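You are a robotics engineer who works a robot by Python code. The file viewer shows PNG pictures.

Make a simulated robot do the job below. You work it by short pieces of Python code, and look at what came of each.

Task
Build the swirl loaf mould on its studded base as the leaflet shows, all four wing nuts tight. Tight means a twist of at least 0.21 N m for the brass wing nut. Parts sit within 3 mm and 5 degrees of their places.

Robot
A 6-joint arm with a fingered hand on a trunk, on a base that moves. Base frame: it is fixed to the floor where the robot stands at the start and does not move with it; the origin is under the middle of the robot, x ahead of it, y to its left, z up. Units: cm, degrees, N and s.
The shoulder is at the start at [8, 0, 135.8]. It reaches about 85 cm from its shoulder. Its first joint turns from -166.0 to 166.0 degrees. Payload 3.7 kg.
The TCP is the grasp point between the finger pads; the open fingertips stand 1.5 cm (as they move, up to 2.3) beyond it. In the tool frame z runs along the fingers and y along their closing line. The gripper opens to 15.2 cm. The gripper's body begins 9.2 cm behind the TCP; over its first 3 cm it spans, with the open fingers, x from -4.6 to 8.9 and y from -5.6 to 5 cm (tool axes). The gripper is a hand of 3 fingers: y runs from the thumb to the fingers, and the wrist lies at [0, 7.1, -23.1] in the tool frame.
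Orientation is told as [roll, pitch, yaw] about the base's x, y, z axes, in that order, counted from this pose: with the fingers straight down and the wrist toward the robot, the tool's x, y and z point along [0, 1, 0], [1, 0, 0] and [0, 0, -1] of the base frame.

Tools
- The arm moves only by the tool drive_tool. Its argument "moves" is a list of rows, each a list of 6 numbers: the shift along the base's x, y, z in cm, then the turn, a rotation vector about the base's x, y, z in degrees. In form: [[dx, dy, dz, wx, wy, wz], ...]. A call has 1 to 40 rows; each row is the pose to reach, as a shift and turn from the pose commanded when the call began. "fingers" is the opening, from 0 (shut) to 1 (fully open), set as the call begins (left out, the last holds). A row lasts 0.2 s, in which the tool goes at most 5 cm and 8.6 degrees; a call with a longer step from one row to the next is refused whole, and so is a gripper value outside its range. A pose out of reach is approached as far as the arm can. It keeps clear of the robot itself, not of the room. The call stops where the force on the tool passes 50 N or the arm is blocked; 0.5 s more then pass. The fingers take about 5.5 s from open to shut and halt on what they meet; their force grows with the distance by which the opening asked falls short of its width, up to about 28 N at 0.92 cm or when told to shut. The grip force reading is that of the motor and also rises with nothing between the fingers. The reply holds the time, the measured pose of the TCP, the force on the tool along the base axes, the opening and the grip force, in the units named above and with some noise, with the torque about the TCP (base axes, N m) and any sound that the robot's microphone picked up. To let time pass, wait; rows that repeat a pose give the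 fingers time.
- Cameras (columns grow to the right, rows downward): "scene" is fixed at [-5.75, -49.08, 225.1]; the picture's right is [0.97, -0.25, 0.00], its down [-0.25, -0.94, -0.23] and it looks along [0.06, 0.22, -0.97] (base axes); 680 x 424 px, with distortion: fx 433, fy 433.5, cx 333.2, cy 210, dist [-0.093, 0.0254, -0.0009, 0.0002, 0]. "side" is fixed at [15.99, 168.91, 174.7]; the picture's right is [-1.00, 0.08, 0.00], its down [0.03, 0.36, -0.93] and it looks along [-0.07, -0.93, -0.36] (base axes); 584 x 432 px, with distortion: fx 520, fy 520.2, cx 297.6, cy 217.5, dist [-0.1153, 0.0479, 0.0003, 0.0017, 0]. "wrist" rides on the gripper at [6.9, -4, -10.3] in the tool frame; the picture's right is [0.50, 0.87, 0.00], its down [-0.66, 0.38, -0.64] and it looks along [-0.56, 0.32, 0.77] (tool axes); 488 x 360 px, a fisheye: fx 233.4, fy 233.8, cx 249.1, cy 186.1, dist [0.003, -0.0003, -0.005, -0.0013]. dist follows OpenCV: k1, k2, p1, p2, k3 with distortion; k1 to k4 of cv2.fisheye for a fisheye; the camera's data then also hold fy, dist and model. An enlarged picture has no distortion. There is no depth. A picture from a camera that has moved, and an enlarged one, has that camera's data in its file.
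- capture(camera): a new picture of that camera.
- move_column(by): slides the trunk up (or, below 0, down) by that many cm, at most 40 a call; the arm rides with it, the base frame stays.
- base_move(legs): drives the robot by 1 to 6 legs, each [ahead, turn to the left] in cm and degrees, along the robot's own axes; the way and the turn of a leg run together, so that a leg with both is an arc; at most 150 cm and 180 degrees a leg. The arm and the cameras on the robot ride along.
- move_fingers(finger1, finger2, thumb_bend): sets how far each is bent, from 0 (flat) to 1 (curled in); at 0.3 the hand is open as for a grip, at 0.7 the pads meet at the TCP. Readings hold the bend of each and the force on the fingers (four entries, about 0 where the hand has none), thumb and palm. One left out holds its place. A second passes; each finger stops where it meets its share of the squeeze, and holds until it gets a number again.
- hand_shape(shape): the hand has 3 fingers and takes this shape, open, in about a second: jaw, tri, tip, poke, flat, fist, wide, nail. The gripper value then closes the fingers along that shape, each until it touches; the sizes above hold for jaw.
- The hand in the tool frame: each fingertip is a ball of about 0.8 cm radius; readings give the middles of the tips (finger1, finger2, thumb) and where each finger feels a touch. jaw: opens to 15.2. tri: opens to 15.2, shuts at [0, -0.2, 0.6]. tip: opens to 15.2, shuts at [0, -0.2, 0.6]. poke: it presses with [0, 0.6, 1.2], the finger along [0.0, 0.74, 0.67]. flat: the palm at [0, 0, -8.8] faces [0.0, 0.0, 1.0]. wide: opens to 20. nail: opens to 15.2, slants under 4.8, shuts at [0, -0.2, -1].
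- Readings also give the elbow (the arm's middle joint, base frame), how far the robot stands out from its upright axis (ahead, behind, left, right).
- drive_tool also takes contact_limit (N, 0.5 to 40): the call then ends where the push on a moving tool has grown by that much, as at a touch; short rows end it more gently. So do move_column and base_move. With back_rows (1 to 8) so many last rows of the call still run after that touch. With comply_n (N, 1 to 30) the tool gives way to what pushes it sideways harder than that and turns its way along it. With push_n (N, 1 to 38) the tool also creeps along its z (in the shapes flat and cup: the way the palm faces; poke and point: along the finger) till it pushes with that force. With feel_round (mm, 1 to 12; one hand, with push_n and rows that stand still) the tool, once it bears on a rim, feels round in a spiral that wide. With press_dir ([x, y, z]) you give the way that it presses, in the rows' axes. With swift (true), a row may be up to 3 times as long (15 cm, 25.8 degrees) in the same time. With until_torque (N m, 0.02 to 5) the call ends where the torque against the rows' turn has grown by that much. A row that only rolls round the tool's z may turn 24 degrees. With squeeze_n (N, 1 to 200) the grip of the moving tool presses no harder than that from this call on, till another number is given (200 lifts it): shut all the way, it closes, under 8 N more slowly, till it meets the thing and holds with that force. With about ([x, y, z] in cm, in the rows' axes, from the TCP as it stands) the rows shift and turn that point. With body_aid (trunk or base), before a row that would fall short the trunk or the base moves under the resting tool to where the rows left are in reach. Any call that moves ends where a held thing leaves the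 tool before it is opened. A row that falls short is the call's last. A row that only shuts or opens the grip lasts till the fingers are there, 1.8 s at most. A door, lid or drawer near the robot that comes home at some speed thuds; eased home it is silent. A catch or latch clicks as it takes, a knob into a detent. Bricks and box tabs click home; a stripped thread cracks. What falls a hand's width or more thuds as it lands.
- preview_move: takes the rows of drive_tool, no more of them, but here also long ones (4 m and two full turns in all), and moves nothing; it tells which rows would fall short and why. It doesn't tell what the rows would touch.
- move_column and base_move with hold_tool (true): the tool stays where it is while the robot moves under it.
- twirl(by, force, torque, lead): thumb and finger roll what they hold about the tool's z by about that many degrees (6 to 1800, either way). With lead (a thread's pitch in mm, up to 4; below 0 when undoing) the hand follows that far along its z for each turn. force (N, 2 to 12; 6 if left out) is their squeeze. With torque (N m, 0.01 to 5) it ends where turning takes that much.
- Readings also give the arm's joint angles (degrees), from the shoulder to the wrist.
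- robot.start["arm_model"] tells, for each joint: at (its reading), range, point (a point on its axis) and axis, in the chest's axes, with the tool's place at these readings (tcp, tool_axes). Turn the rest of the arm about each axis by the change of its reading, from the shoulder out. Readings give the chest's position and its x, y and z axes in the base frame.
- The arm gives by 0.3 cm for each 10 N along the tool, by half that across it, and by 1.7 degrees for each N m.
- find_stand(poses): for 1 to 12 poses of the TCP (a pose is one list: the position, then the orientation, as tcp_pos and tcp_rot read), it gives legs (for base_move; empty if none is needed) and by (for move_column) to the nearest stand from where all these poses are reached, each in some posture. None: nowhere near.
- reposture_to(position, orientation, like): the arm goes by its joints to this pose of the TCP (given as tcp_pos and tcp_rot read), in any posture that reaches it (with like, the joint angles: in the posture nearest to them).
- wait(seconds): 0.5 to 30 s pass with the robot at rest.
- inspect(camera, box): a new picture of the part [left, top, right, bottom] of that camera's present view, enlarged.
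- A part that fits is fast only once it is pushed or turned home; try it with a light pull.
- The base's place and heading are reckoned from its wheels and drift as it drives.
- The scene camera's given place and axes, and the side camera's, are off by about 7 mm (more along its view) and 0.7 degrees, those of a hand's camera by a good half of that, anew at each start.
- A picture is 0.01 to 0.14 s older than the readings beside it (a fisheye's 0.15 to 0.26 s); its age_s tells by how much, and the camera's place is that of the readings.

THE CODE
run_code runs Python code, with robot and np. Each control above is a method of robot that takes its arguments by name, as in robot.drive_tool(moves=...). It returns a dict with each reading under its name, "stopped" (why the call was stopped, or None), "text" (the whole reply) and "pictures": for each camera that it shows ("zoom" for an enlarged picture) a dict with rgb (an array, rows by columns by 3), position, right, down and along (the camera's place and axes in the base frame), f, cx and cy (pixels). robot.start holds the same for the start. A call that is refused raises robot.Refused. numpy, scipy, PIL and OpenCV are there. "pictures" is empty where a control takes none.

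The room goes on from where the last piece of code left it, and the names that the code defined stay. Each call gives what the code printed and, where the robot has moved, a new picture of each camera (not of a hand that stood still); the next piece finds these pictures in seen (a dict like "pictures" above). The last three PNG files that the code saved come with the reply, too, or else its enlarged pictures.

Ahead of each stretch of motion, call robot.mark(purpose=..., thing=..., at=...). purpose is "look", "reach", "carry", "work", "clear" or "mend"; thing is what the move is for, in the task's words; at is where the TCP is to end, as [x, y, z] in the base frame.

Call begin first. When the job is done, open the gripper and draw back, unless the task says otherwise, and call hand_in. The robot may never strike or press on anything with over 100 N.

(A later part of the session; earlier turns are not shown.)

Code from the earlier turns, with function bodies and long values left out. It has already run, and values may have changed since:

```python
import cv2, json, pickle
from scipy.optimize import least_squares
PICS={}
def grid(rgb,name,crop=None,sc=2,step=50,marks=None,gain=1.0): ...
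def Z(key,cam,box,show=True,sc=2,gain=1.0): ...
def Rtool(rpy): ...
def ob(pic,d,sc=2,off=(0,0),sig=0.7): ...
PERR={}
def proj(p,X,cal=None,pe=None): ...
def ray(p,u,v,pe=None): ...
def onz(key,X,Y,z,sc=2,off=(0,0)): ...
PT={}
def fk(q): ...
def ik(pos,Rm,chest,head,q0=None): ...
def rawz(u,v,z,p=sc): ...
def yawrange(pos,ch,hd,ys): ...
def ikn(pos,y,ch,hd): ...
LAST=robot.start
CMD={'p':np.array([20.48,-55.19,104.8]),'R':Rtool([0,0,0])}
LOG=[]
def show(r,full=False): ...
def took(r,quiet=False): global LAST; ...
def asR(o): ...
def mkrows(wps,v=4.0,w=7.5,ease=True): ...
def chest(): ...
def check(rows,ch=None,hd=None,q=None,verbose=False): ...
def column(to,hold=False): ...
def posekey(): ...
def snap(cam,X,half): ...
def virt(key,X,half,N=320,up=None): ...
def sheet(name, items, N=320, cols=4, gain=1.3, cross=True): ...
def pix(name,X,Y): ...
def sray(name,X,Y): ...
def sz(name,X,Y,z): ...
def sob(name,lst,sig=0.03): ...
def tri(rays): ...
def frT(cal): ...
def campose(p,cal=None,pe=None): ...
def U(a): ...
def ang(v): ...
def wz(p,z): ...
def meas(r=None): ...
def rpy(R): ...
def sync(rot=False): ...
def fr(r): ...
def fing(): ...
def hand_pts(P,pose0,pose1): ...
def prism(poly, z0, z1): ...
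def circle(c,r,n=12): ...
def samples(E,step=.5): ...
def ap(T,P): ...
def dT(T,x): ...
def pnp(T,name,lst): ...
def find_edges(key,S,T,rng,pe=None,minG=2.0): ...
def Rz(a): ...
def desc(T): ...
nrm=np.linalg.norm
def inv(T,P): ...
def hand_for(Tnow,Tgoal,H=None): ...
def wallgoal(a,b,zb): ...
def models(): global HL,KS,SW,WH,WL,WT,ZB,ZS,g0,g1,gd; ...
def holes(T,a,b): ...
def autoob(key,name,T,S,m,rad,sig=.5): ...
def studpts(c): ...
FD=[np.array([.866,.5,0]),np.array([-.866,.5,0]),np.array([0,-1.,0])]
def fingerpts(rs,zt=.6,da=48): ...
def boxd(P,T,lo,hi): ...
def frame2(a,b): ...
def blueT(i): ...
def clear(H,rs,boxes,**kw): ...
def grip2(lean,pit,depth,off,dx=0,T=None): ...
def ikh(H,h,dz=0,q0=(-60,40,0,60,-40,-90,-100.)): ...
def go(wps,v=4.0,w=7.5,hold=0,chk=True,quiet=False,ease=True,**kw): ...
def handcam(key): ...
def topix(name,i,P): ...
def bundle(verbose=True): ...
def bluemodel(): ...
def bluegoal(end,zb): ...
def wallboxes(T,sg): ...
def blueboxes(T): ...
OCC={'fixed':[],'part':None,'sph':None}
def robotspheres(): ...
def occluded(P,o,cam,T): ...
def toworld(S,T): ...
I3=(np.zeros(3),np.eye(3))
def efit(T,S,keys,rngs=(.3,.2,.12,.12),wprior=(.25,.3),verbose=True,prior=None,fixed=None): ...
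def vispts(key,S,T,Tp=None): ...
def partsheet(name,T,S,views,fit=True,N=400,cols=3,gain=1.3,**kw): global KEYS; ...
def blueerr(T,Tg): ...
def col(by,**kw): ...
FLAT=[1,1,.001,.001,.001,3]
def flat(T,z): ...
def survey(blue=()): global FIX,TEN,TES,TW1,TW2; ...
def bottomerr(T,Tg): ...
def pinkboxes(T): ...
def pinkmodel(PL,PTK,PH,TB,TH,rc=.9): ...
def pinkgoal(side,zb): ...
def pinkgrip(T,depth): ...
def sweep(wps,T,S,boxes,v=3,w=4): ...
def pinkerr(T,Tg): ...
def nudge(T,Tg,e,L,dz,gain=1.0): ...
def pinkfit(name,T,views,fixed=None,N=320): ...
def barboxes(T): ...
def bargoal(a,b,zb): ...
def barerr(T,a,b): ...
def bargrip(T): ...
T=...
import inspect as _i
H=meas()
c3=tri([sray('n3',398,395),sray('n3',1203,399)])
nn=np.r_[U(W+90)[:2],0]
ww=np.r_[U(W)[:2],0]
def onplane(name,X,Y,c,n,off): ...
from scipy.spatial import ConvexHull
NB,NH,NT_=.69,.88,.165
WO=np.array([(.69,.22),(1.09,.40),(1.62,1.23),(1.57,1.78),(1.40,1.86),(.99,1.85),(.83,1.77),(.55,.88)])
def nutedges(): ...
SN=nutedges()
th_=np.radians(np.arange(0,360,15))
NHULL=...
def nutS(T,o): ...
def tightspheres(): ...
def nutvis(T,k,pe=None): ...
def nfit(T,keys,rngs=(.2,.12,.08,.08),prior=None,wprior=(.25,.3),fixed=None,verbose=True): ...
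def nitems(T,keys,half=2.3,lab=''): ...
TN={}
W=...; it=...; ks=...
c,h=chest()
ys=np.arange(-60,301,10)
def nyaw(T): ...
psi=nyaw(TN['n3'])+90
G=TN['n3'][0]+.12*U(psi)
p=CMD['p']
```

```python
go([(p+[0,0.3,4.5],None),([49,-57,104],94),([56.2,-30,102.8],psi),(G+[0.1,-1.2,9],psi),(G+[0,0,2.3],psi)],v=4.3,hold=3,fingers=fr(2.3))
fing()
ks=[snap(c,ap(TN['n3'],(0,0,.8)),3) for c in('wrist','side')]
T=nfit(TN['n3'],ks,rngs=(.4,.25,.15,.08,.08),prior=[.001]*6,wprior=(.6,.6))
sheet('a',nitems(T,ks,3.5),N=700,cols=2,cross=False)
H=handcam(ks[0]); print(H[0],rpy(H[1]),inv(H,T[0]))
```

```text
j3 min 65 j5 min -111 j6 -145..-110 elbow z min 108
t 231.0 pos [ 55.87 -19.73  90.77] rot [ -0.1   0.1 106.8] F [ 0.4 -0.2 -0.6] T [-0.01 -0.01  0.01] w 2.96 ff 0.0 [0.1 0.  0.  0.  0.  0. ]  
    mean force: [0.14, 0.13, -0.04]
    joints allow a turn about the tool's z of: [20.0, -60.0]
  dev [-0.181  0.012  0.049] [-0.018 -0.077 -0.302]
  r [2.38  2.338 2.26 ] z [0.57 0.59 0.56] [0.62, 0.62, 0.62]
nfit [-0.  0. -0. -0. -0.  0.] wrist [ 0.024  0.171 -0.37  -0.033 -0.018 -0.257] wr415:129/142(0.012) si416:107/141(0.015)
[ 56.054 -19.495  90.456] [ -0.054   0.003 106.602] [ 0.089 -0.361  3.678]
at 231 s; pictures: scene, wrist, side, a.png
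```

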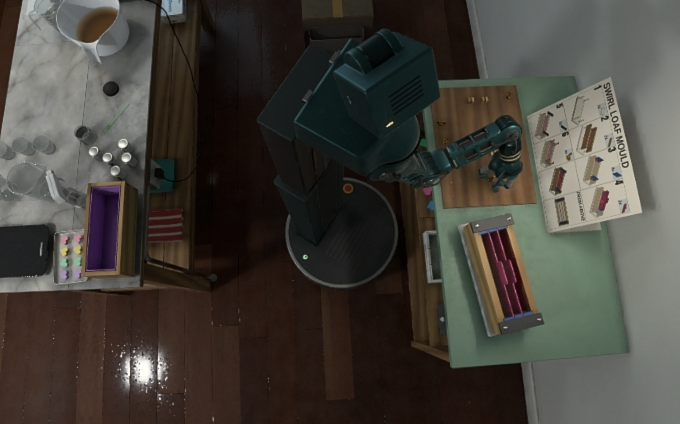

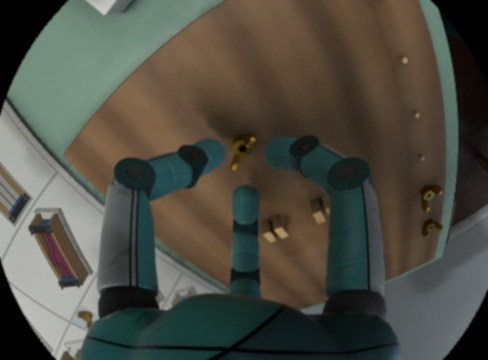

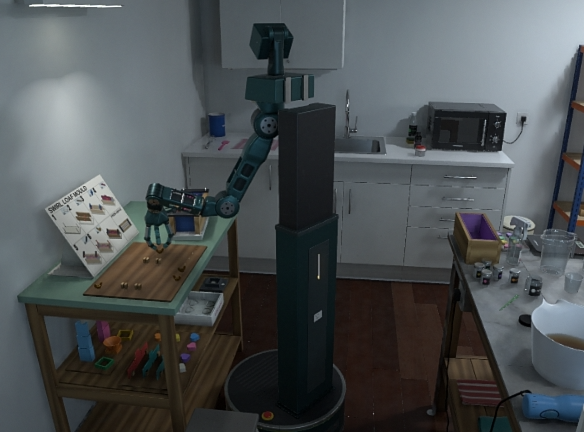

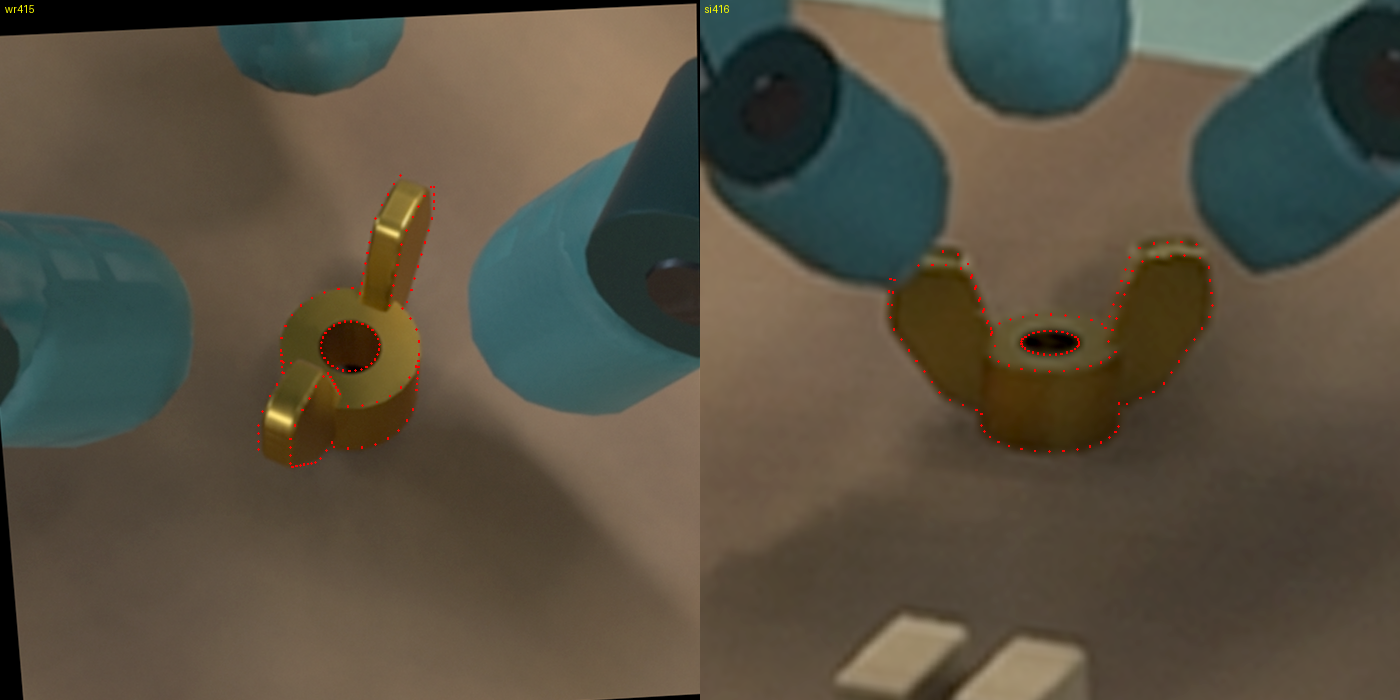

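```python
NB,NH,NT_=.70,.90,.172; WO=np.array([(.69,.22),(1.10,.41),(1.635,1.25),(1.58,1.80),(1.42,1.885),(1.0,1.885),(.84,1.80),(.555,.90)])
SN=nutedges(); NHULL=[ConvexHull([[NB*np.cos(t),NB*np.sin(t),z] for t in th_ for z in(0,NH)]).equations]+[ConvexHull([[s*r,f*NT_,z] for r,z in WO for f in(1,-1)]).equations for s in(1,-1)]
T=nfit(TN['n3'],ks,rngs=(.4,.25,.15,.08,.08),prior=[.001]*6,wprior=(.6,.6))
go([(G+[.1,0,1.2],None),(G+[.1,0,0],None)],v=.5,contact_limit=2.5,hold=2)
fing()
ks=[snap(c,ap(TN['n3'],(0,0,.8)),3) for c in('wrist','side')]
T=nfit(TN['n3'],ks,rngs=(.3,.15,.08,.08),prior=[.001]*6,wprior=(.3,.3))
sheet('a',nitems(T,ks,3.5),N=700,cols=2,cross=False)
H=handcam(ks[0]); print(H[0],rpy(H[1]),inv(H,T[0]))
```

```text
nfit [-0.     0.    -0.001 -0.     0.     0.   ] wrist [-0.05   0.101 -0.174 -0.06  -0.019 -0.228] wr415:128/142(0.012) si416:115/138(0.016)
  j3 min 84 j5 min -100 j6 -110..-107 elbow z min 108
t 232.8 pos [ 56.06 -19.63  88.43] rot [ -0.1   0.1 106.8] F [-0.7 -0.5  0.5] T [ 0.    0.02 -0.04] w 2.96 ff 0.1 [0.1 0.1 0.  0.1 0.1 0. ]  
    mean force: [0.08, -0.09, 0.33]
    joints allow a turn about the tool's z of: [30.0, -60.0]
  dev [-0.118  0.003  0.021] [-0.015 -0.044 -0.346]
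  r [2.38  2.338 2.26 ] z [0.57 0.59 0.56] [0.62, 0.62, 0.62]
nfit [-0.     0.    -0.001 -0.    -0.     0.   ] wrist [-0.011  0.035 -0.187 -0.026  0.024 -0.094] wr417:126/139(0.014) si418:88/130(0.018)
[ 56.124 -19.665  88.403] [  0.06    0.031 106.76 ] [ 0.102 -0.178  1.626]
at 233 s; pictures: scene, wrist, side, a.png
```

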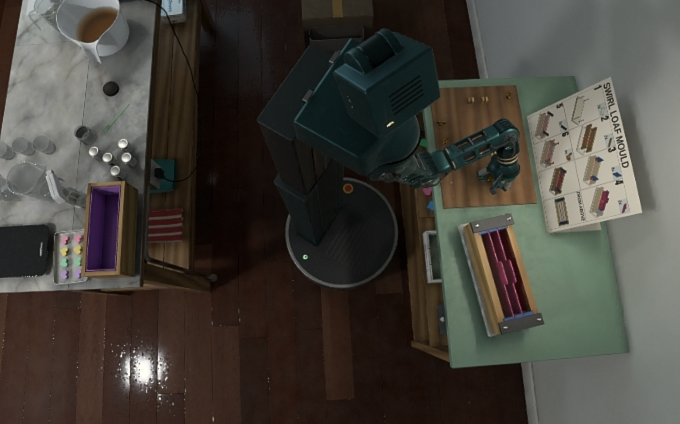

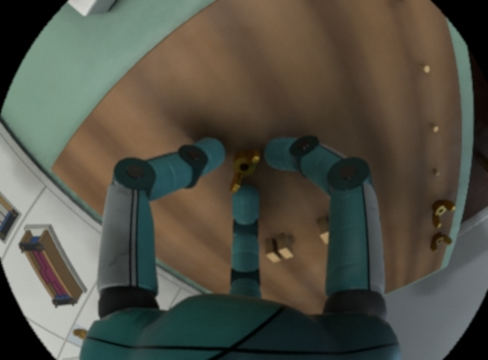

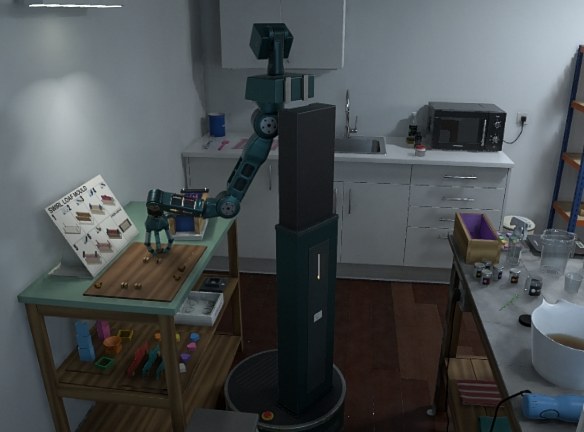

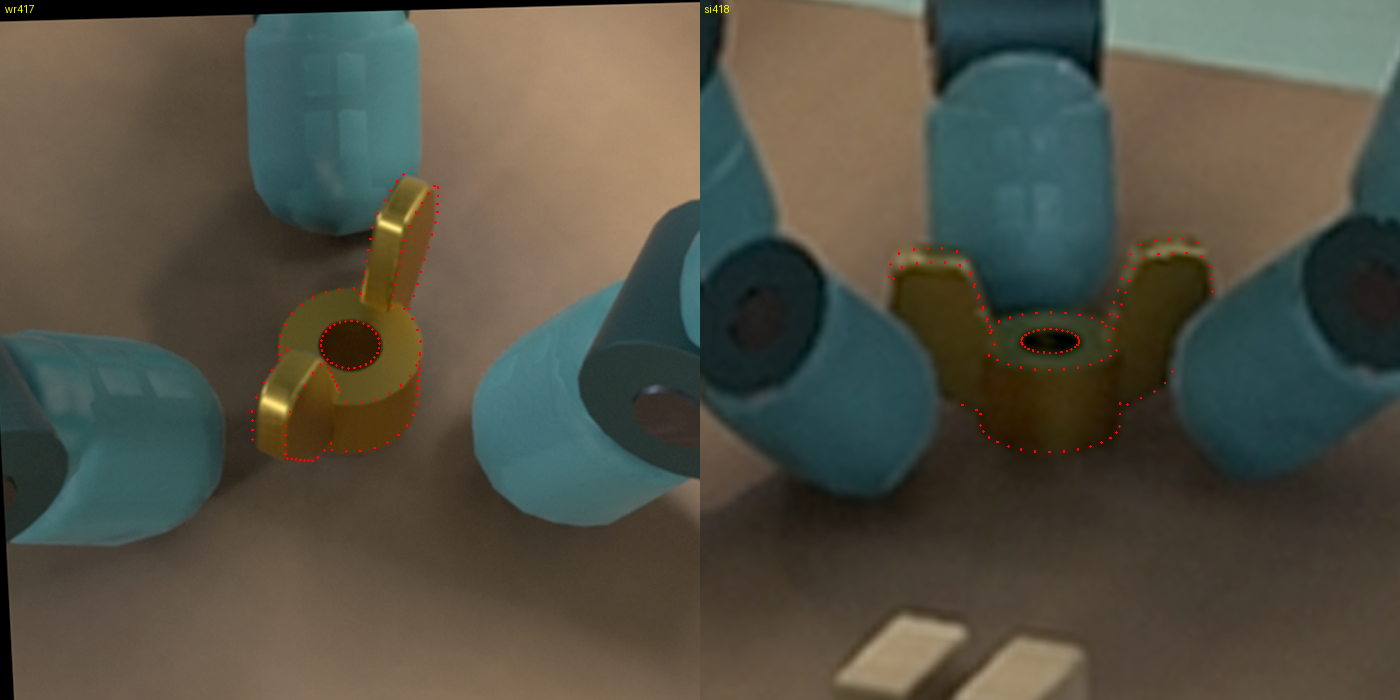

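```python
def nlook(T,name='a',cams=('wrist','side'),half=3.0,fixed=None,prior=None,wprior=(.2,.25),rngs=(.3,.2,.12,.08,.08),marks=None):
    global KEYS,HC
    KEYS=ks=[snap(c,ap(T,(0,0,.6)),half+(2 if (fixed is not None and c=='wrist') else 0)) for c in cams]
    T=nfit(T,ks,rngs=rngs,prior=prior,wprior=wprior,fixed=fixed); it=nitems(T,ks,half)
    if fixed is not None: it=[a[:4]+(np.vstack([a[4],vispts(a[1],fixed,I3,T)]),) for a in it]
    if marks is not None: it=[a[:4]+(np.vstack([a[4],marks]),) for a in it]
    sheet(name,it,N=700 if len(ks)<3 else 520,cols=3,cross=False)
    print('nut',T[0],'axis tilt xy',np.degrees(T[1][:2,2]).round(1),'yaw %.1f'%nyaw(T))
    if cams[0]=='wrist':
        HC=handcam(ks[0]); print('hand',HC[0],rpy(HC[1]),'nut in hand',inv(HC,T[0]),'tilt in hand',np.degrees((HC[1].T@T[1][:,2])[:2]).round(1))
    return T
go([(CMD['p']+[0,0,-.04],None)],hold=6,fingers=0,squeeze_n=6,chk=False)
fing(); T=nlook(TN['n3'])
```

```text
t 235.7 pos [ 56.   -19.68  88.4 ] rot [ -0.1   0.1 106.8] F [0.9 0.6 1. ] T [-0.01  0.    0.01] w 1.15 ff 5.9 [3.5 5.5 0.  0.  6.1 0. ]  
    mean force: [0.4, -0.27, 1.2]
    touch: [[0.48, 0.18, 0.72], [-0.69, 0.24, 0.74], [-0.04, -1.01, 0.68]]
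    joints allow a turn about the tool's z of: [30.0, -60.0]
  dev [-0.167 -0.007  0.039] [-0.05  -0.084 -0.348]
  r [1.115 1.227 1.573] z [0.6  0.66 0.6 ] [0.68, 0.68, 0.66]
nfit [ 0.054 -0.07   0.013 -0.266  0.263  2.427] wrist [-0.007  0.026 -0.054 -0.004  0.017  0.008] wr419:104/113(0.019) si420:9/17(0.023)
nut [ 56.13  -19.936  86.791] axis tilt xy [0.3 0.3] yaw 19.6
hand [ 55.967 -19.659  88.454] [  0.03   -0.035 106.874] nut in hand [-0.076 -0.314  1.663] tilt in hand [-0.3  0.2]
at 236 s; pictures: scene, wrist, side, a.png
```

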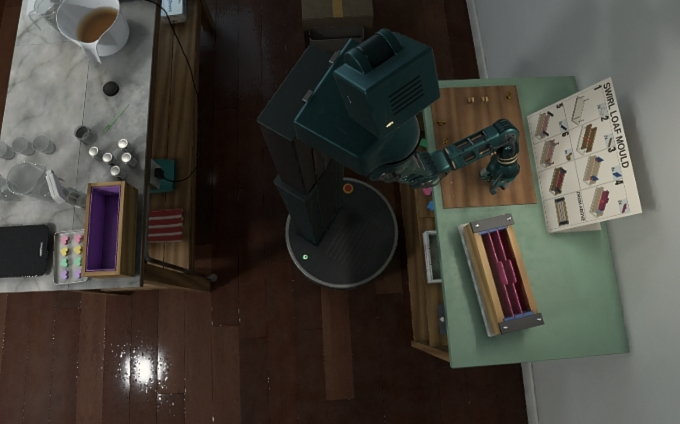

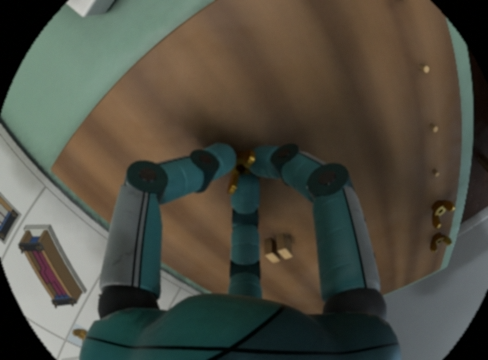

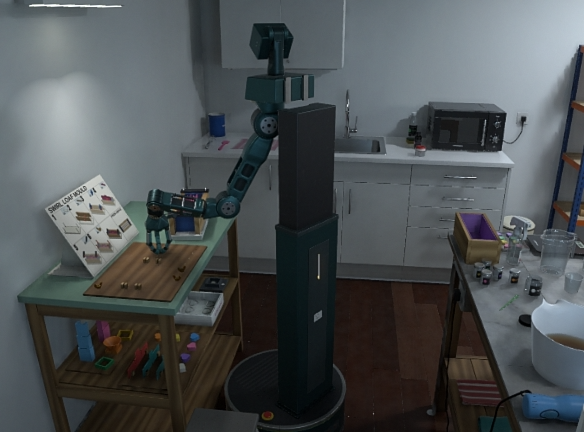

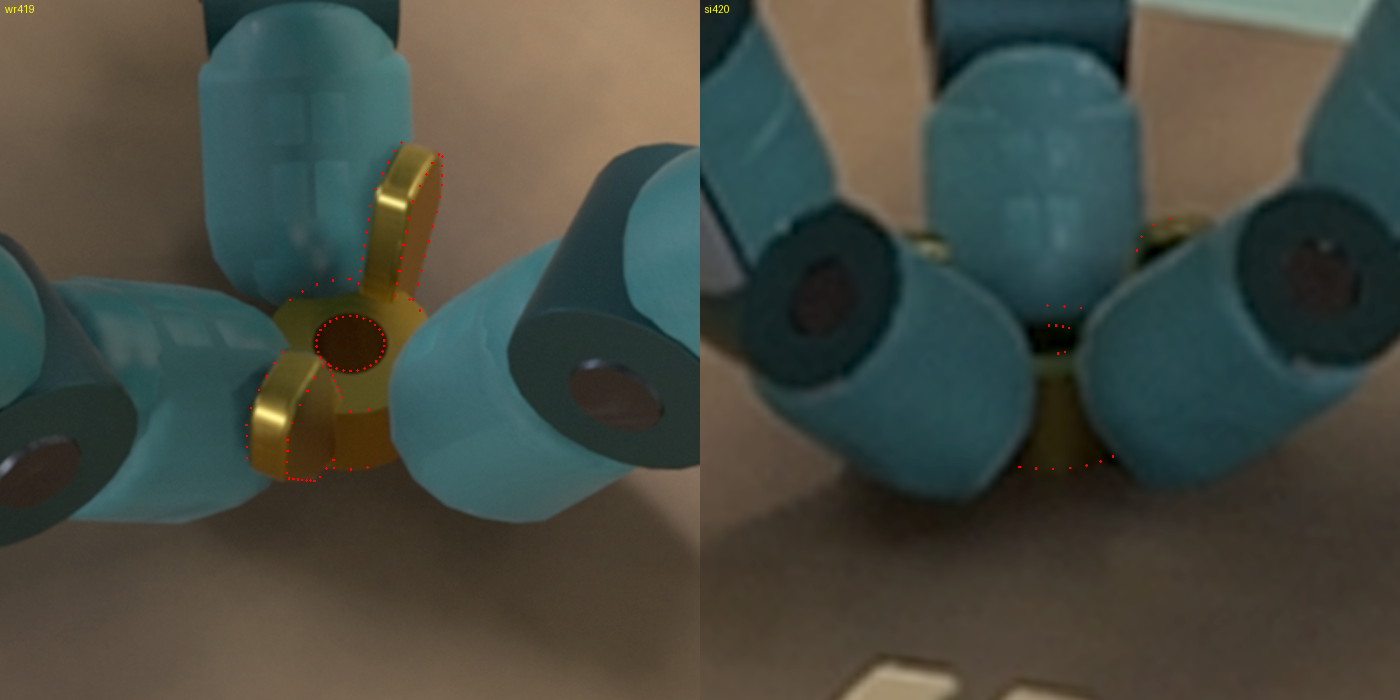

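```python
def carried(T,H0):
    Rd=CMD['R']@H0[1].T; return CMD['p']+Rd@(T[0]-H0[0]),Rd@T[1]
def here(): return CMD['p'].copy(),CMD['R'].copy()
robot.mark(purpose='carry',thing='brass wing nut',at=(PT['tC']+[0,0.3,1.45]).round(2).tolist())
H0=here(); go([(CMD['p']+[0,0,2.0],None)],v=.8,hold=3)
fing(); T=nlook(carried(T,H0))
c,h=chest()
for z in(138,140,143): print(z,[(y,round(ikn(PT['tC']+[0,0,1.5]+.3*U(y),y,[c[0],c[1],z],h)[1],2)) for y in(0,5,10,15,20,25,108,110,112,114,116)])
```

```text
j3 min 85 j5 min -99 j6 -110..-108 elbow z min 108
t 236.7 pos [ 55.99 -19.69  90.49] rot [ -0.1   0.1 106.8] F [-0.4 -0.6  0.1] T [ 0.01 -0.03  0.02] w 0.54 ff 0.1 [0.  0.  0.  0.1 0.  0. ] STOP stopped in row 4: the held thing left the tool; the commanded pose is now the measured one
    joints allow a turn about the tool's z of: [30.0, -60.0]
    stopped in row 4: the held thing left the tool; the commanded pose is now the measured one
  dev [-0.173 -0.035  0.069] [-0.031 -0.071 -0.326]
  synced
  r [0.909 0.91  1.12 ] z [0.6  0.58 0.6 ] [0.7, 0.7, 0.68]
nfit [  0.332  -0.294  -0.016 -20.165 -14.228 -10.108] wrist [ 0.031  0.018 -0.022  0.002 -0.006 -0.002] wr421:29/39(0.014) si422:4/5(0.013)
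nut [ 56.289 -20.266  88.844] axis tilt xy [-11.7  20.9] yaw 10.9
hand [ 56.121 -19.845  90.446] [ -0.089   0.04  106.862] nut in hand [-0.036 -0.45   1.603] tilt in hand [ 5.  23.3]
138 [(0, np.float64(0.05)), (5, np.float64(0.0)), (10, np.float64(0.0)), (15, np.float64(0.0)), (20, np.float64(0.0)), (25, np.float64(0.0)), (108, np.float64(0.0)), (110, np.float64(0.0)), (112, np.float64(0.0)), (114, np.float64(0.21)), (116, np.float64(0.86))]
140 [(0, np.float64(0.38)), (5, np.float64(0.06)), (10, np.float64(0.0)), (15, np.float64(0.0)), (20, np.float64(0.0)), (25, np.float64(0.0)), (108, np.float64(0.0)), (110, np.float64(0.0)), (112, np.float64(0.0)), (114, np.float64(0.09)), (116, np.float64(0.75))]
143 [(0, np.float64(0.95)), (5, np.float64(0.63)), (10, np.float64(0.3)), (15, np.float64(0.0)), (20, np.float64(0.0)), (25, np.float64(0.0)), (108, np.float64(0.0)), (110, np.float64(0.0)), (112, np.float64(0.0)), (114, np.float64(0.0)), (116, np.float64(0.58))]
at 237 s; pictures: scene, wrist, side, a.png
```

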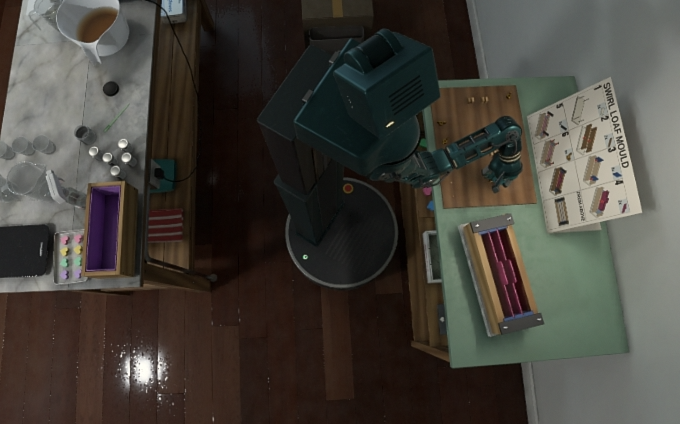

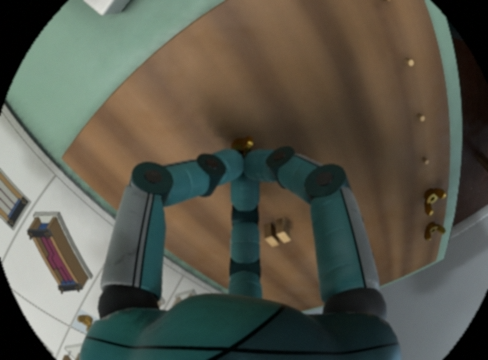

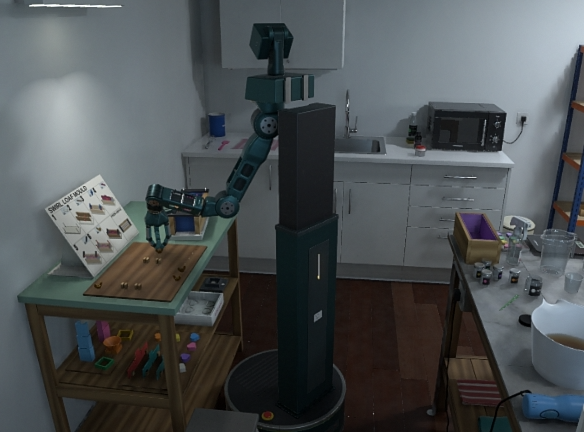

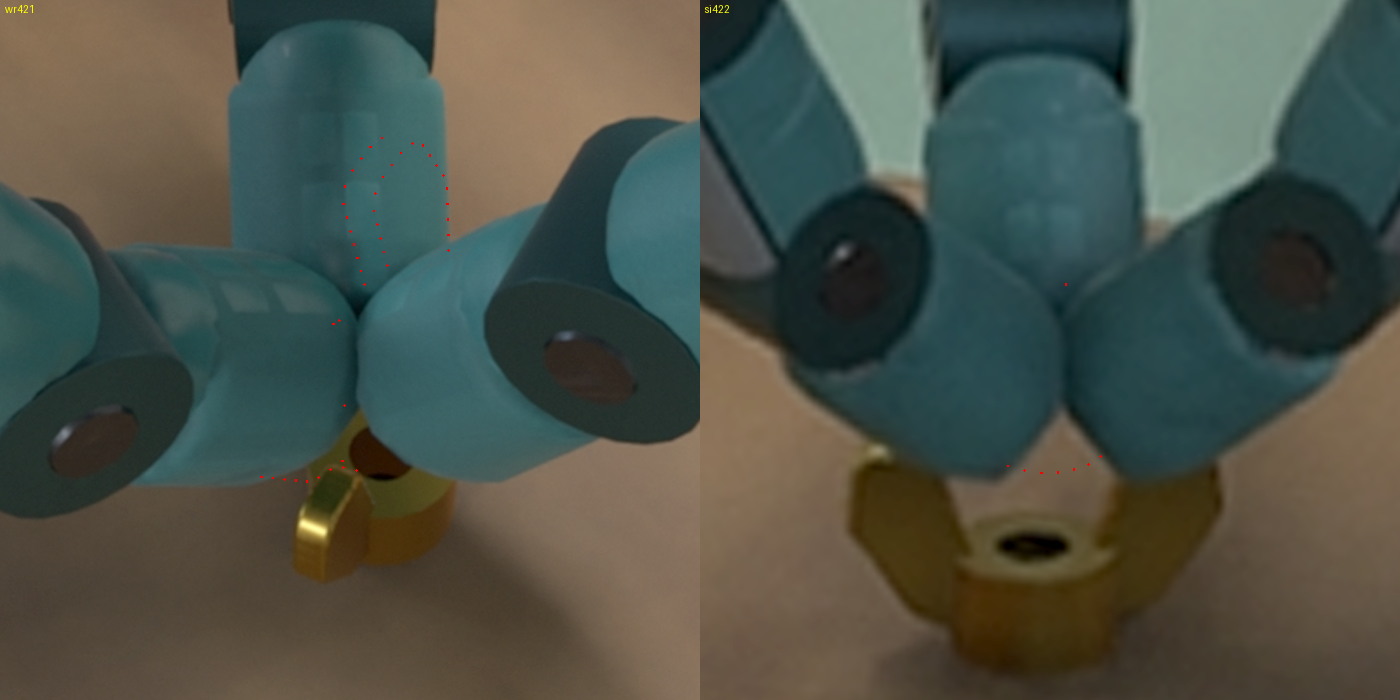

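```python
for r in LOG:
    if r.get('touch') and (r['clock']>190 or 80<r['clock']<90 or 110<r['clock']<114): print(r['clock'],r['tcp_pos'],r['tcp_rot'],r['force'],r.get('mean force'),np.array(r['finger forces'])[[0,1,4]],'\n    touch',r['touch'],'tips',r['fingertips'])
print([ (r['clock'],r['tcp_pos'][2],r['force'][2],r['stopped']) for r in LOG if 192<r['clock']<216])
T=nlook(TN['n3'],prior=[1,1,.01,.01,.01,15],rngs=(.4,.3,.2,.12,.08,.08)); TN['n3']=T
H=meas(); sheet('tips',[('','side',ap(H,(0,0,.3)),2.2),('',KEYS[0],ap(H,(0,0,.3)),2.2)],N=750,cols=2,gain=1.9)
```

```text
88.2 [47.54, 11.4, 94.02] [-0.1, -0.1, -167.1] [0.2, -0.3, 0.5] [-0.15, 0.04, 0.15] [ 6.9  6.1 13. ] 
    touch [[0.84, -0.07, 0.74], [-0.87, 0.0, 0.68], [0.04, -1.28, 0.71]] tips [[0.82, 0.54, 0.49], [-0.88, 0.54, 0.36], [-0.01, -1.83, 0.67]]
89.2 [47.73, 11.38, 96.56] [-0.1, -0.1, -167.1] [0.2, 0.3, -0.9] None [ 7.6  5.7 13.2] 
    touch [[0.83, -0.06, 0.71], [-1.01, -0.09, 0.6], [0.04, -1.35, 0.63]] tips [[0.82, 0.54, 0.49], [-0.88, 0.54, 0.36], [-0.01, -1.83, 0.67]]
112.3 [72.17, -1.14, 94.11] [-0.1, -0.1, 180.0] [0.8, -0.2, 0.9] [0.12, -0.02, 0.3] [3.4 3.5 6.8] 
    touch [[0.74, -0.1, 0.74], [-0.71, -0.13, 0.72], [0.04, -1.41, 1.0]] tips [[0.76, 0.52, 0.66], [-0.87, 0.4, 0.67], [0.05, -2.01, 1.11]]
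113.5 [72.02, -1.2, 99.05] [-0.1, -0.3, 180.0] [0.0, -0.5, -1.5] None [ 5.3  5.5 10. ] 
    touch [[0.73, -0.15, 0.53], [-0.71, -0.09, 0.77], [0.01, -1.41, 0.88]] tips [[0.76, 0.31, 0.66], [-0.8, 0.37, 0.6], [0.03, -1.88, 1.03]]
196.4 [60.12, -26.15, 88.4] [-0.2, 0.0, 79.5] [0.3, -0.1, 0.5] None [0.4 0.1 0. ] 
    touch [[3.3, 1.81, 1.59], None, None] tips [[3.27, 1.94, 0.63], [-3.33, 1.87, 0.59], [0.0, -3.79, 0.54]]
196.9 [60.12, -26.16, 88.38] [-0.2, 0.0, 79.5] [0.3, 0.7, 2.4] None [2.7 0.  0. ] 
    touch [[3.28, 1.74, 1.54], None, None] tips [[3.27, 1.94, 0.63], [-3.33, 1.87, 0.59], [0.0, -3.79, 0.54]]
198.0 [60.16, -25.96, 88.46] [-0.3, -0.1, 79.6] [0.3, -0.1, 5.0] [-0.24, 0.46, 4.07] [6.8 5.6 7.8] 
    touch [[3.16, 1.45, 1.28], [-2.87, 1.14, 0.91], [0.09, -2.34, 0.73]] tips [[3.04, 1.79, 0.62], [-2.99, 1.59, 0.73], [0.03, -2.9, 0.71]]
199.7 [60.23, -26.01, 89.34] [-0.2, 0.0, 79.6] [0.2, -0.4, -0.5] [0.13, -0.21, -0.93] [ 4.4  6.4 10.9] 
    touch [[3.19, 1.19, 0.72], [-2.9, 1.08, 0.75], [0.01, -2.21, 0.65]] tips [[3.15, 1.83, 0.72], [-2.88, 1.71, 0.88], [0.02, -2.84, 0.74]]
202.8 [47.61, -34.61, 100.98] [-0.4, -1.8, 89.0] [0.6, 0.1, -0.1] [0.02, 0.05, -0.5] [ 4.4  6.3 10.8] 
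    touch [[3.21, 1.26, 0.69], [-2.91, 1.1, 0.7], [0.01, -2.27, 0.74]] tips [[3.15, 1.83, 0.72], [-2.88, 1.71, 0.88], [0.02, -2.84, 0.74]]
205.1 [47.6, -34.73, 98.21] [-0.4, -1.8, 89.1] [0.5, 0.0, -0.5] None [ 4.4  6.4 10.9] 
    touch [[3.11, 1.21, 0.7], [-2.93, 1.12, 0.72], [-0.04, -2.26, 0.75]] tips [[3.15, 1.83, 0.72], [-2.88, 1.71, 0.88], [0.02, -2.84, 0.74]]
212.7 [69.16, -12.65, 88.38] [0.2, -0.2, 167.3] [-0.2, -0.2, -0.4] None [0.5 0.1 0. ] 
    touch [[3.31, 1.95, 1.59], None, None] tips [[3.27, 1.82, 0.58], [-3.35, 1.89, 0.64], [-0.03, -3.75, 0.72]]
212.9 [69.12, -12.66, 88.37] [0.2, -0.1, 167.3] [0.1, -0.8, 2.0] None [2.1 0.  0. ] 
    touch [[3.19, 1.98, 1.58], None, None] tips [[3.27, 1.82, 0.58], [-3.35, 1.89, 0.64], [-0.03, -3.75, 0.72]]
214.2 [69.07, -12.66, 88.51] [0.0, -0.2, 167.4] [-0.7, -0.1, 5.1] [-0.75, -0.63, 4.03] [3.9 7.1 7.5] 
    touch [[3.1, 1.26, 1.02], [-3.05, 1.35, 1.2], [0.01, -2.29, 0.84]] tips [[3.06, 1.85, 0.71], [-3.03, 1.66, 0.76], [-0.01, -2.9, 0.78]]
215.9 [68.99, -12.8, 89.46] [0.1, -0.2, 167.3] [0.5, 0.3, -0.3] [0.0, 0.33, -0.1] [4.9 5.  9.9] 
    touch [[3.25, 1.17, 0.73], [-3.12, 1.18, 0.87], [-0.06, -2.14, 0.7]] tips [[3.1, 1.82, 0.82], [-3.12, 1.8, 0.68], [0.0, -2.75, 0.61]]
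217.4 [67.02, -16.68, 91.91] [-0.1, 0.2, 160.1] [0.0, 0.2, 0.0] [-0.58, -0.15, -0.23] [4.8 5.1 9.9] 
    touch [[3.16, 1.15, 0.7], [-3.11, 1.14, 0.77], [0.0, -2.18, 0.66]] tips [[3.1, 1.82, 0.82], [-3.12, 1.8, 0.68], [0.0, -2.75, 0.61]]
223.1 [46.23, -65.41, 101.03] [-0.4, -2.9, 87.8] [0.4, -0.8, -0.4] [-0.01, 0.08, -0.86] [4.9 5.  9.9] 
    touch [[3.21, 1.18, 0.76], [-3.15, 1.3, 0.78], [-0.02, -2.26, 0.63]] tips [[3.1, 1.82, 0.82], [-3.12, 1.8, 0.68], [0.0, -2.75, 0.61]]
224.2 [46.34, -65.43, 100.61] [-0.4, -2.9, 87.8] [-0.3, 0.1, -0.8] [-0.17, -0.13, -0.45] [4.8 5.1 9.9] 
    touch [[3.22, 1.21, 0.66], [-3.14, 1.18, 0.73], [0.03, -2.26, 0.7]] tips [[3.1, 1.82, 0.82], [-3.12, 1.8, 0.68], [0.0, -2.75, 0.61]]
226.2 [46.34, -65.44, 98.32] [-0.4, -2.9, 87.8] [-0.3, -0.8, -0.7] None [4.8 5.  9.9] 
    touch [[3.16, 1.16, 0.69], [-3.07, 1.21, 0.81], [-0.04, -2.25, 0.73]] tips [[3.1, 1.82, 0.82], [-3.12, 1.8, 0.68], [0.0, -2.75, 0.61]]
235.7 [56.0, -19.68, 88.4] [-0.1, 0.1, 106.8] [0.9, 0.6, 1.0] [0.4, -0.27, 1.2] [3.5 5.5 6.1] 
    touch [[0.48, 0.18, 0.72], [-0.69, 0.24, 0.74], [-0.04, -1.01, 0.68]] tips [[0.94, 0.6, 0.6], [-1.07, 0.6, 0.66], [0.1, -1.57, 0.6]]
[(194.4, 90.38, 0.8, None), (195.3, 88.51, -0.2, None), (196.4, 88.4, 0.5, "stopped in row 3: the force on the tool changed by as much as was asked; the commanded pose now lies on the row's line, as far along as the tool got"), (196.9, 88.38, 2.4, None), (198.0, 88.46, 5.0, None), (199.7, 89.34, -0.5, None), (202.8, 100.98, -0.1, None), (205.1, 98.21, -0.5, None), (206.2, 98.25, -0.3, None), (209.9, 90.51, -0.5, None), (211.1, 88.57, -0.4, None), (212.7, 88.38, -0.4, "stopped in row 5: the force on the tool changed by as much as was asked; the commanded pose now lies on the row's line, as far along as the tool got"),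 (212.9, 88.37, 2.0, None), (214.2, 88.51, 5.1, None), (215.9, 89.46, -0.3, None)]
nfit [ 0.202 -0.15   0.003 -0.     0.     0.41 ] wrist [ 0.038 -0.055 -0.014 -0.023 -0.015 -0.004] wr423:34/54(0.020) si424:107/130(0.010)
nut [ 56.277 -20.016  86.781] axis tilt xy [0. 0.] yaw 17.6
hand [ 56.131 -19.923  90.452] [ -0.09    0.066 106.859] nut in hand [-0.108 -0.127  3.671] tilt in hand [-0.1 -0.1]
at 237 s; pictures: a.png, tips.png
```

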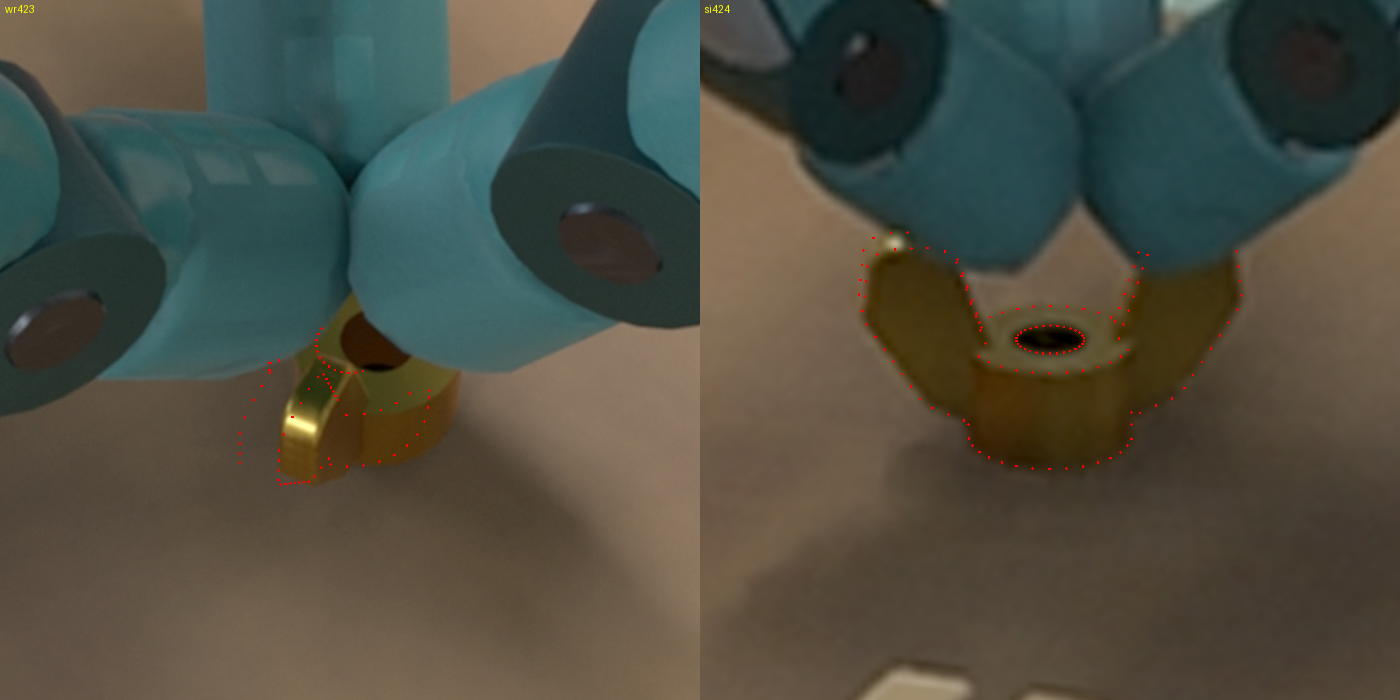

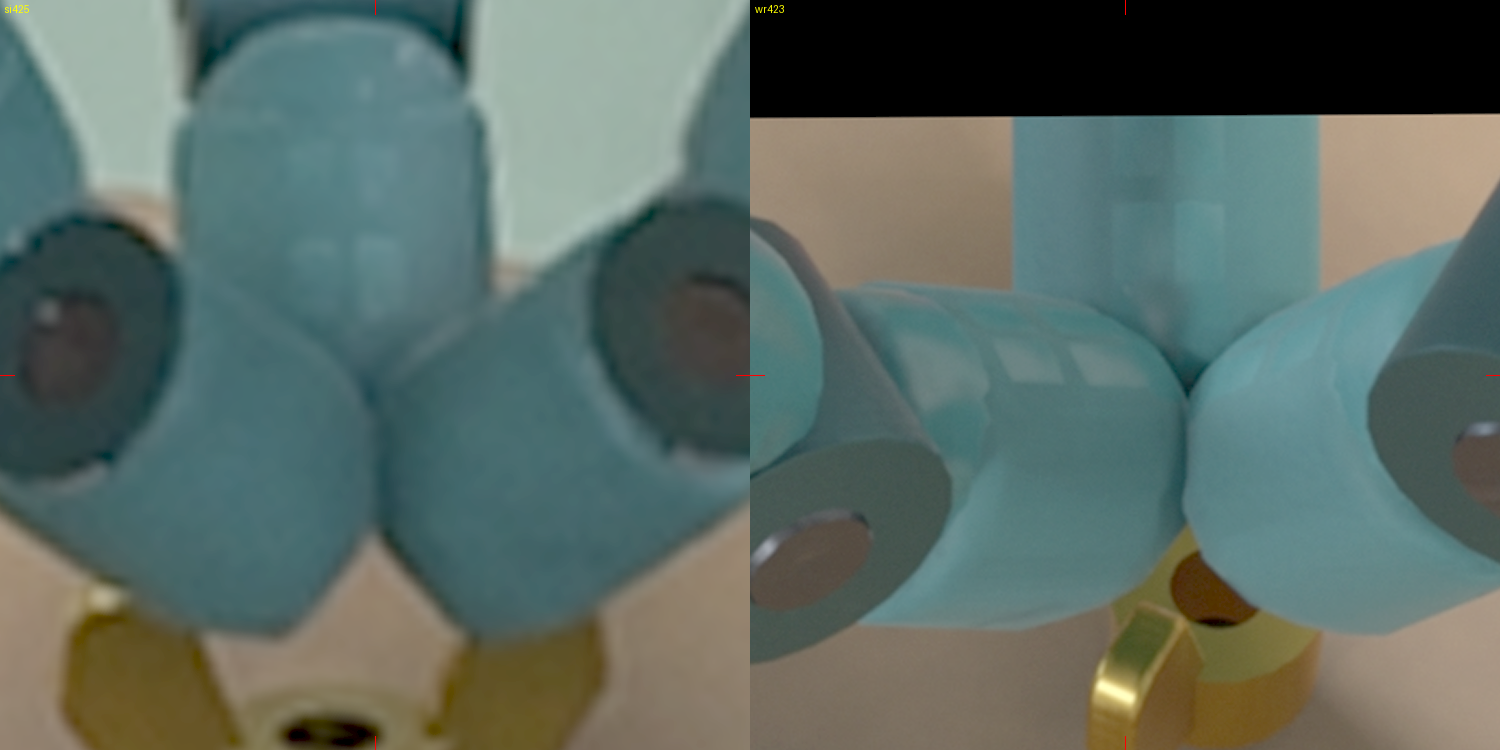

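```python
best=None
for dy in(-.3,0,.3,.5):
    T_=nfit((TN['n3'][0]+dy*U(101),TN['n3'][1]),KEYS,prior=[1,1,.1,.01,.01,15],wprior=(.1,.1)); 
    if best is None or nfit.score>best[0]: best=(nfit.score,T_)
print(best[0],desc(best[1])); TN['n3']=best[1]
robot.mark(purpose='mend',thing='brass wing nut',at=(TN['n3'][0]+[0,0,.5]).round(2).tolist())
go([(CMD['p']+[0.15,0,1.2],None)],v=1.2,fingers=fr(2.3))
took(robot.hand_shape(shape='nail')); fing()
go([(CMD['p'],None)],hold=2,fingers=fr(2.3),chk=False); fing()
```

```text
nfit [-0.035  0.199 -0.043 -0.    -0.     1.924] wrist [-0.105  0.    -0.04  -0.003  0.03   0.01 ] wr423:67/75(0.011) si424:105/125(0.010)
nfit [ 0.022 -0.095 -0.043 -0.    -0.     1.921] wrist [-0.105  0.001 -0.04  -0.003  0.03   0.01 ] wr423:66/74(0.011) si424:105/124(0.010)
nfit [ 0.022 -0.128  0.078 -0.    -0.     2.386] wrist [ 0.012 -0.003  0.008 -0.    -0.003 -0.003] wr423:35/48(0.021) si424:104/125(0.010)
nfit [-0.001  0.014  0.021  0.    -0.    -2.979] wrist [-0.044 -0.003 -0.017 -0.003  0.013  0.005] wr423:20/30(0.020) si424:57/97(0.024)
172 pos [ 56.3   -20.111  86.738] roll -0.00 pitch 0.00 yaw 19.48
  j3 min 89 j5 min -101 j6 -111..-111 elbow z min 108
t 237.6 pos [ 56.2  -19.7   91.57] rot [ -0.1   0.1 106.8] F [-1.1  0.  -0.8] T [ 0.    0.   -0.01] w 2.88 ff 0.0 [0.  0.  0.  0.1 0.  0.1]  
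    joints allow a turn about the tool's z of: [20.0, -60.0]
  dev [-0.     0.036 -0.069] [-0.037 -0.041 -0.337]
t 238.5 pos [ 56.21 -19.71  91.55] rot [ -0.1   0.1 106.8] F [ 0.   0.2 -0.1] T [-0.01  0.   -0.01] w 14.36 ff 0.0 [0.  0.  0.  0.1 0.  0. ]  
  r [8.3   8.229 8.26 ] z [0.66 0.7  0.68] [0.31, 0.31, 0.32]
t 241.6 pos [ 56.21 -19.71  91.55] rot [ -0.1   0.1 106.8] F [0.3 0.1 0. ] T [ 0.   -0.03  0.  ] w 3.12 ff 0.1 [0.  0.  0.  0.1 0.  0. ]  
    mean force: [-0.08, -0.05, -0.04]
    joints allow a turn about the tool's z of: [20.0, -60.0]
  dev [ 0.048  0.037 -0.042] [-0.03  -0.089 -0.337]
  r [2.333 2.31  2.33 ] z [-1.02 -1.06 -0.97] [0.68, 0.68, 0.54]
at 242 s; pictures: scene, wrist, side
```

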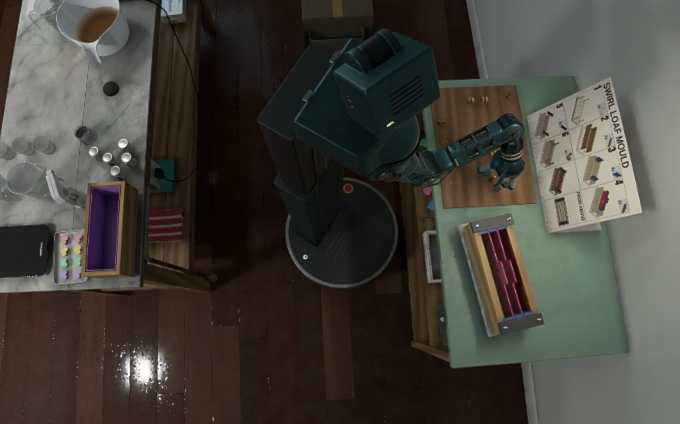

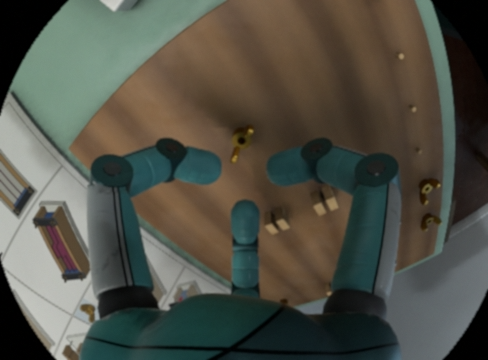

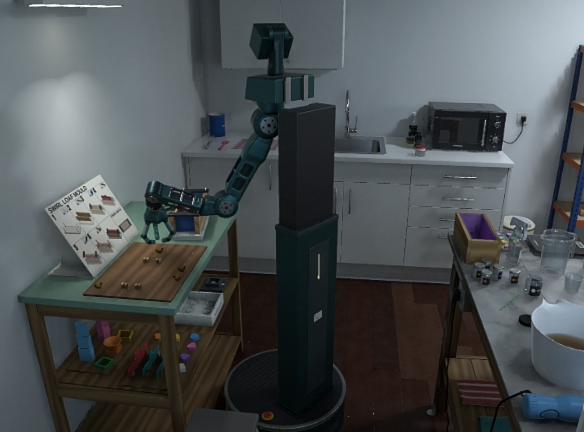

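```python
T=nlook(TN['n3'],prior=[1,1,.1,.01,.01,15],rngs=(.2,.12,.08,.08)); TN['n3']=T
H=meas(); sheet('tips',[('','side',ap(H,(0,0,-1.5)),6.5),('','wrist',ap(H,(0,0,-1)),5)],N=800,cols=2,gain=1.9)
```

```text
nfit [-0.011  0.054  0.023 -0.    -0.     0.402] wrist [ 0.018  0.036 -0.069  0.003  0.004 -0.006] wr426:135/146(0.013) si427:121/142(0.010)
nut [ 56.289 -20.057  86.761] axis tilt xy [-0.  0.] yaw 19.9
hand [ 56.221 -19.617  91.544] [ -0.058   0.048 106.788] nut in hand [ 0.067 -0.437  4.784] tilt in hand [-0.1 -0. ]
at 242 s; pictures: a.png, tips.png
```

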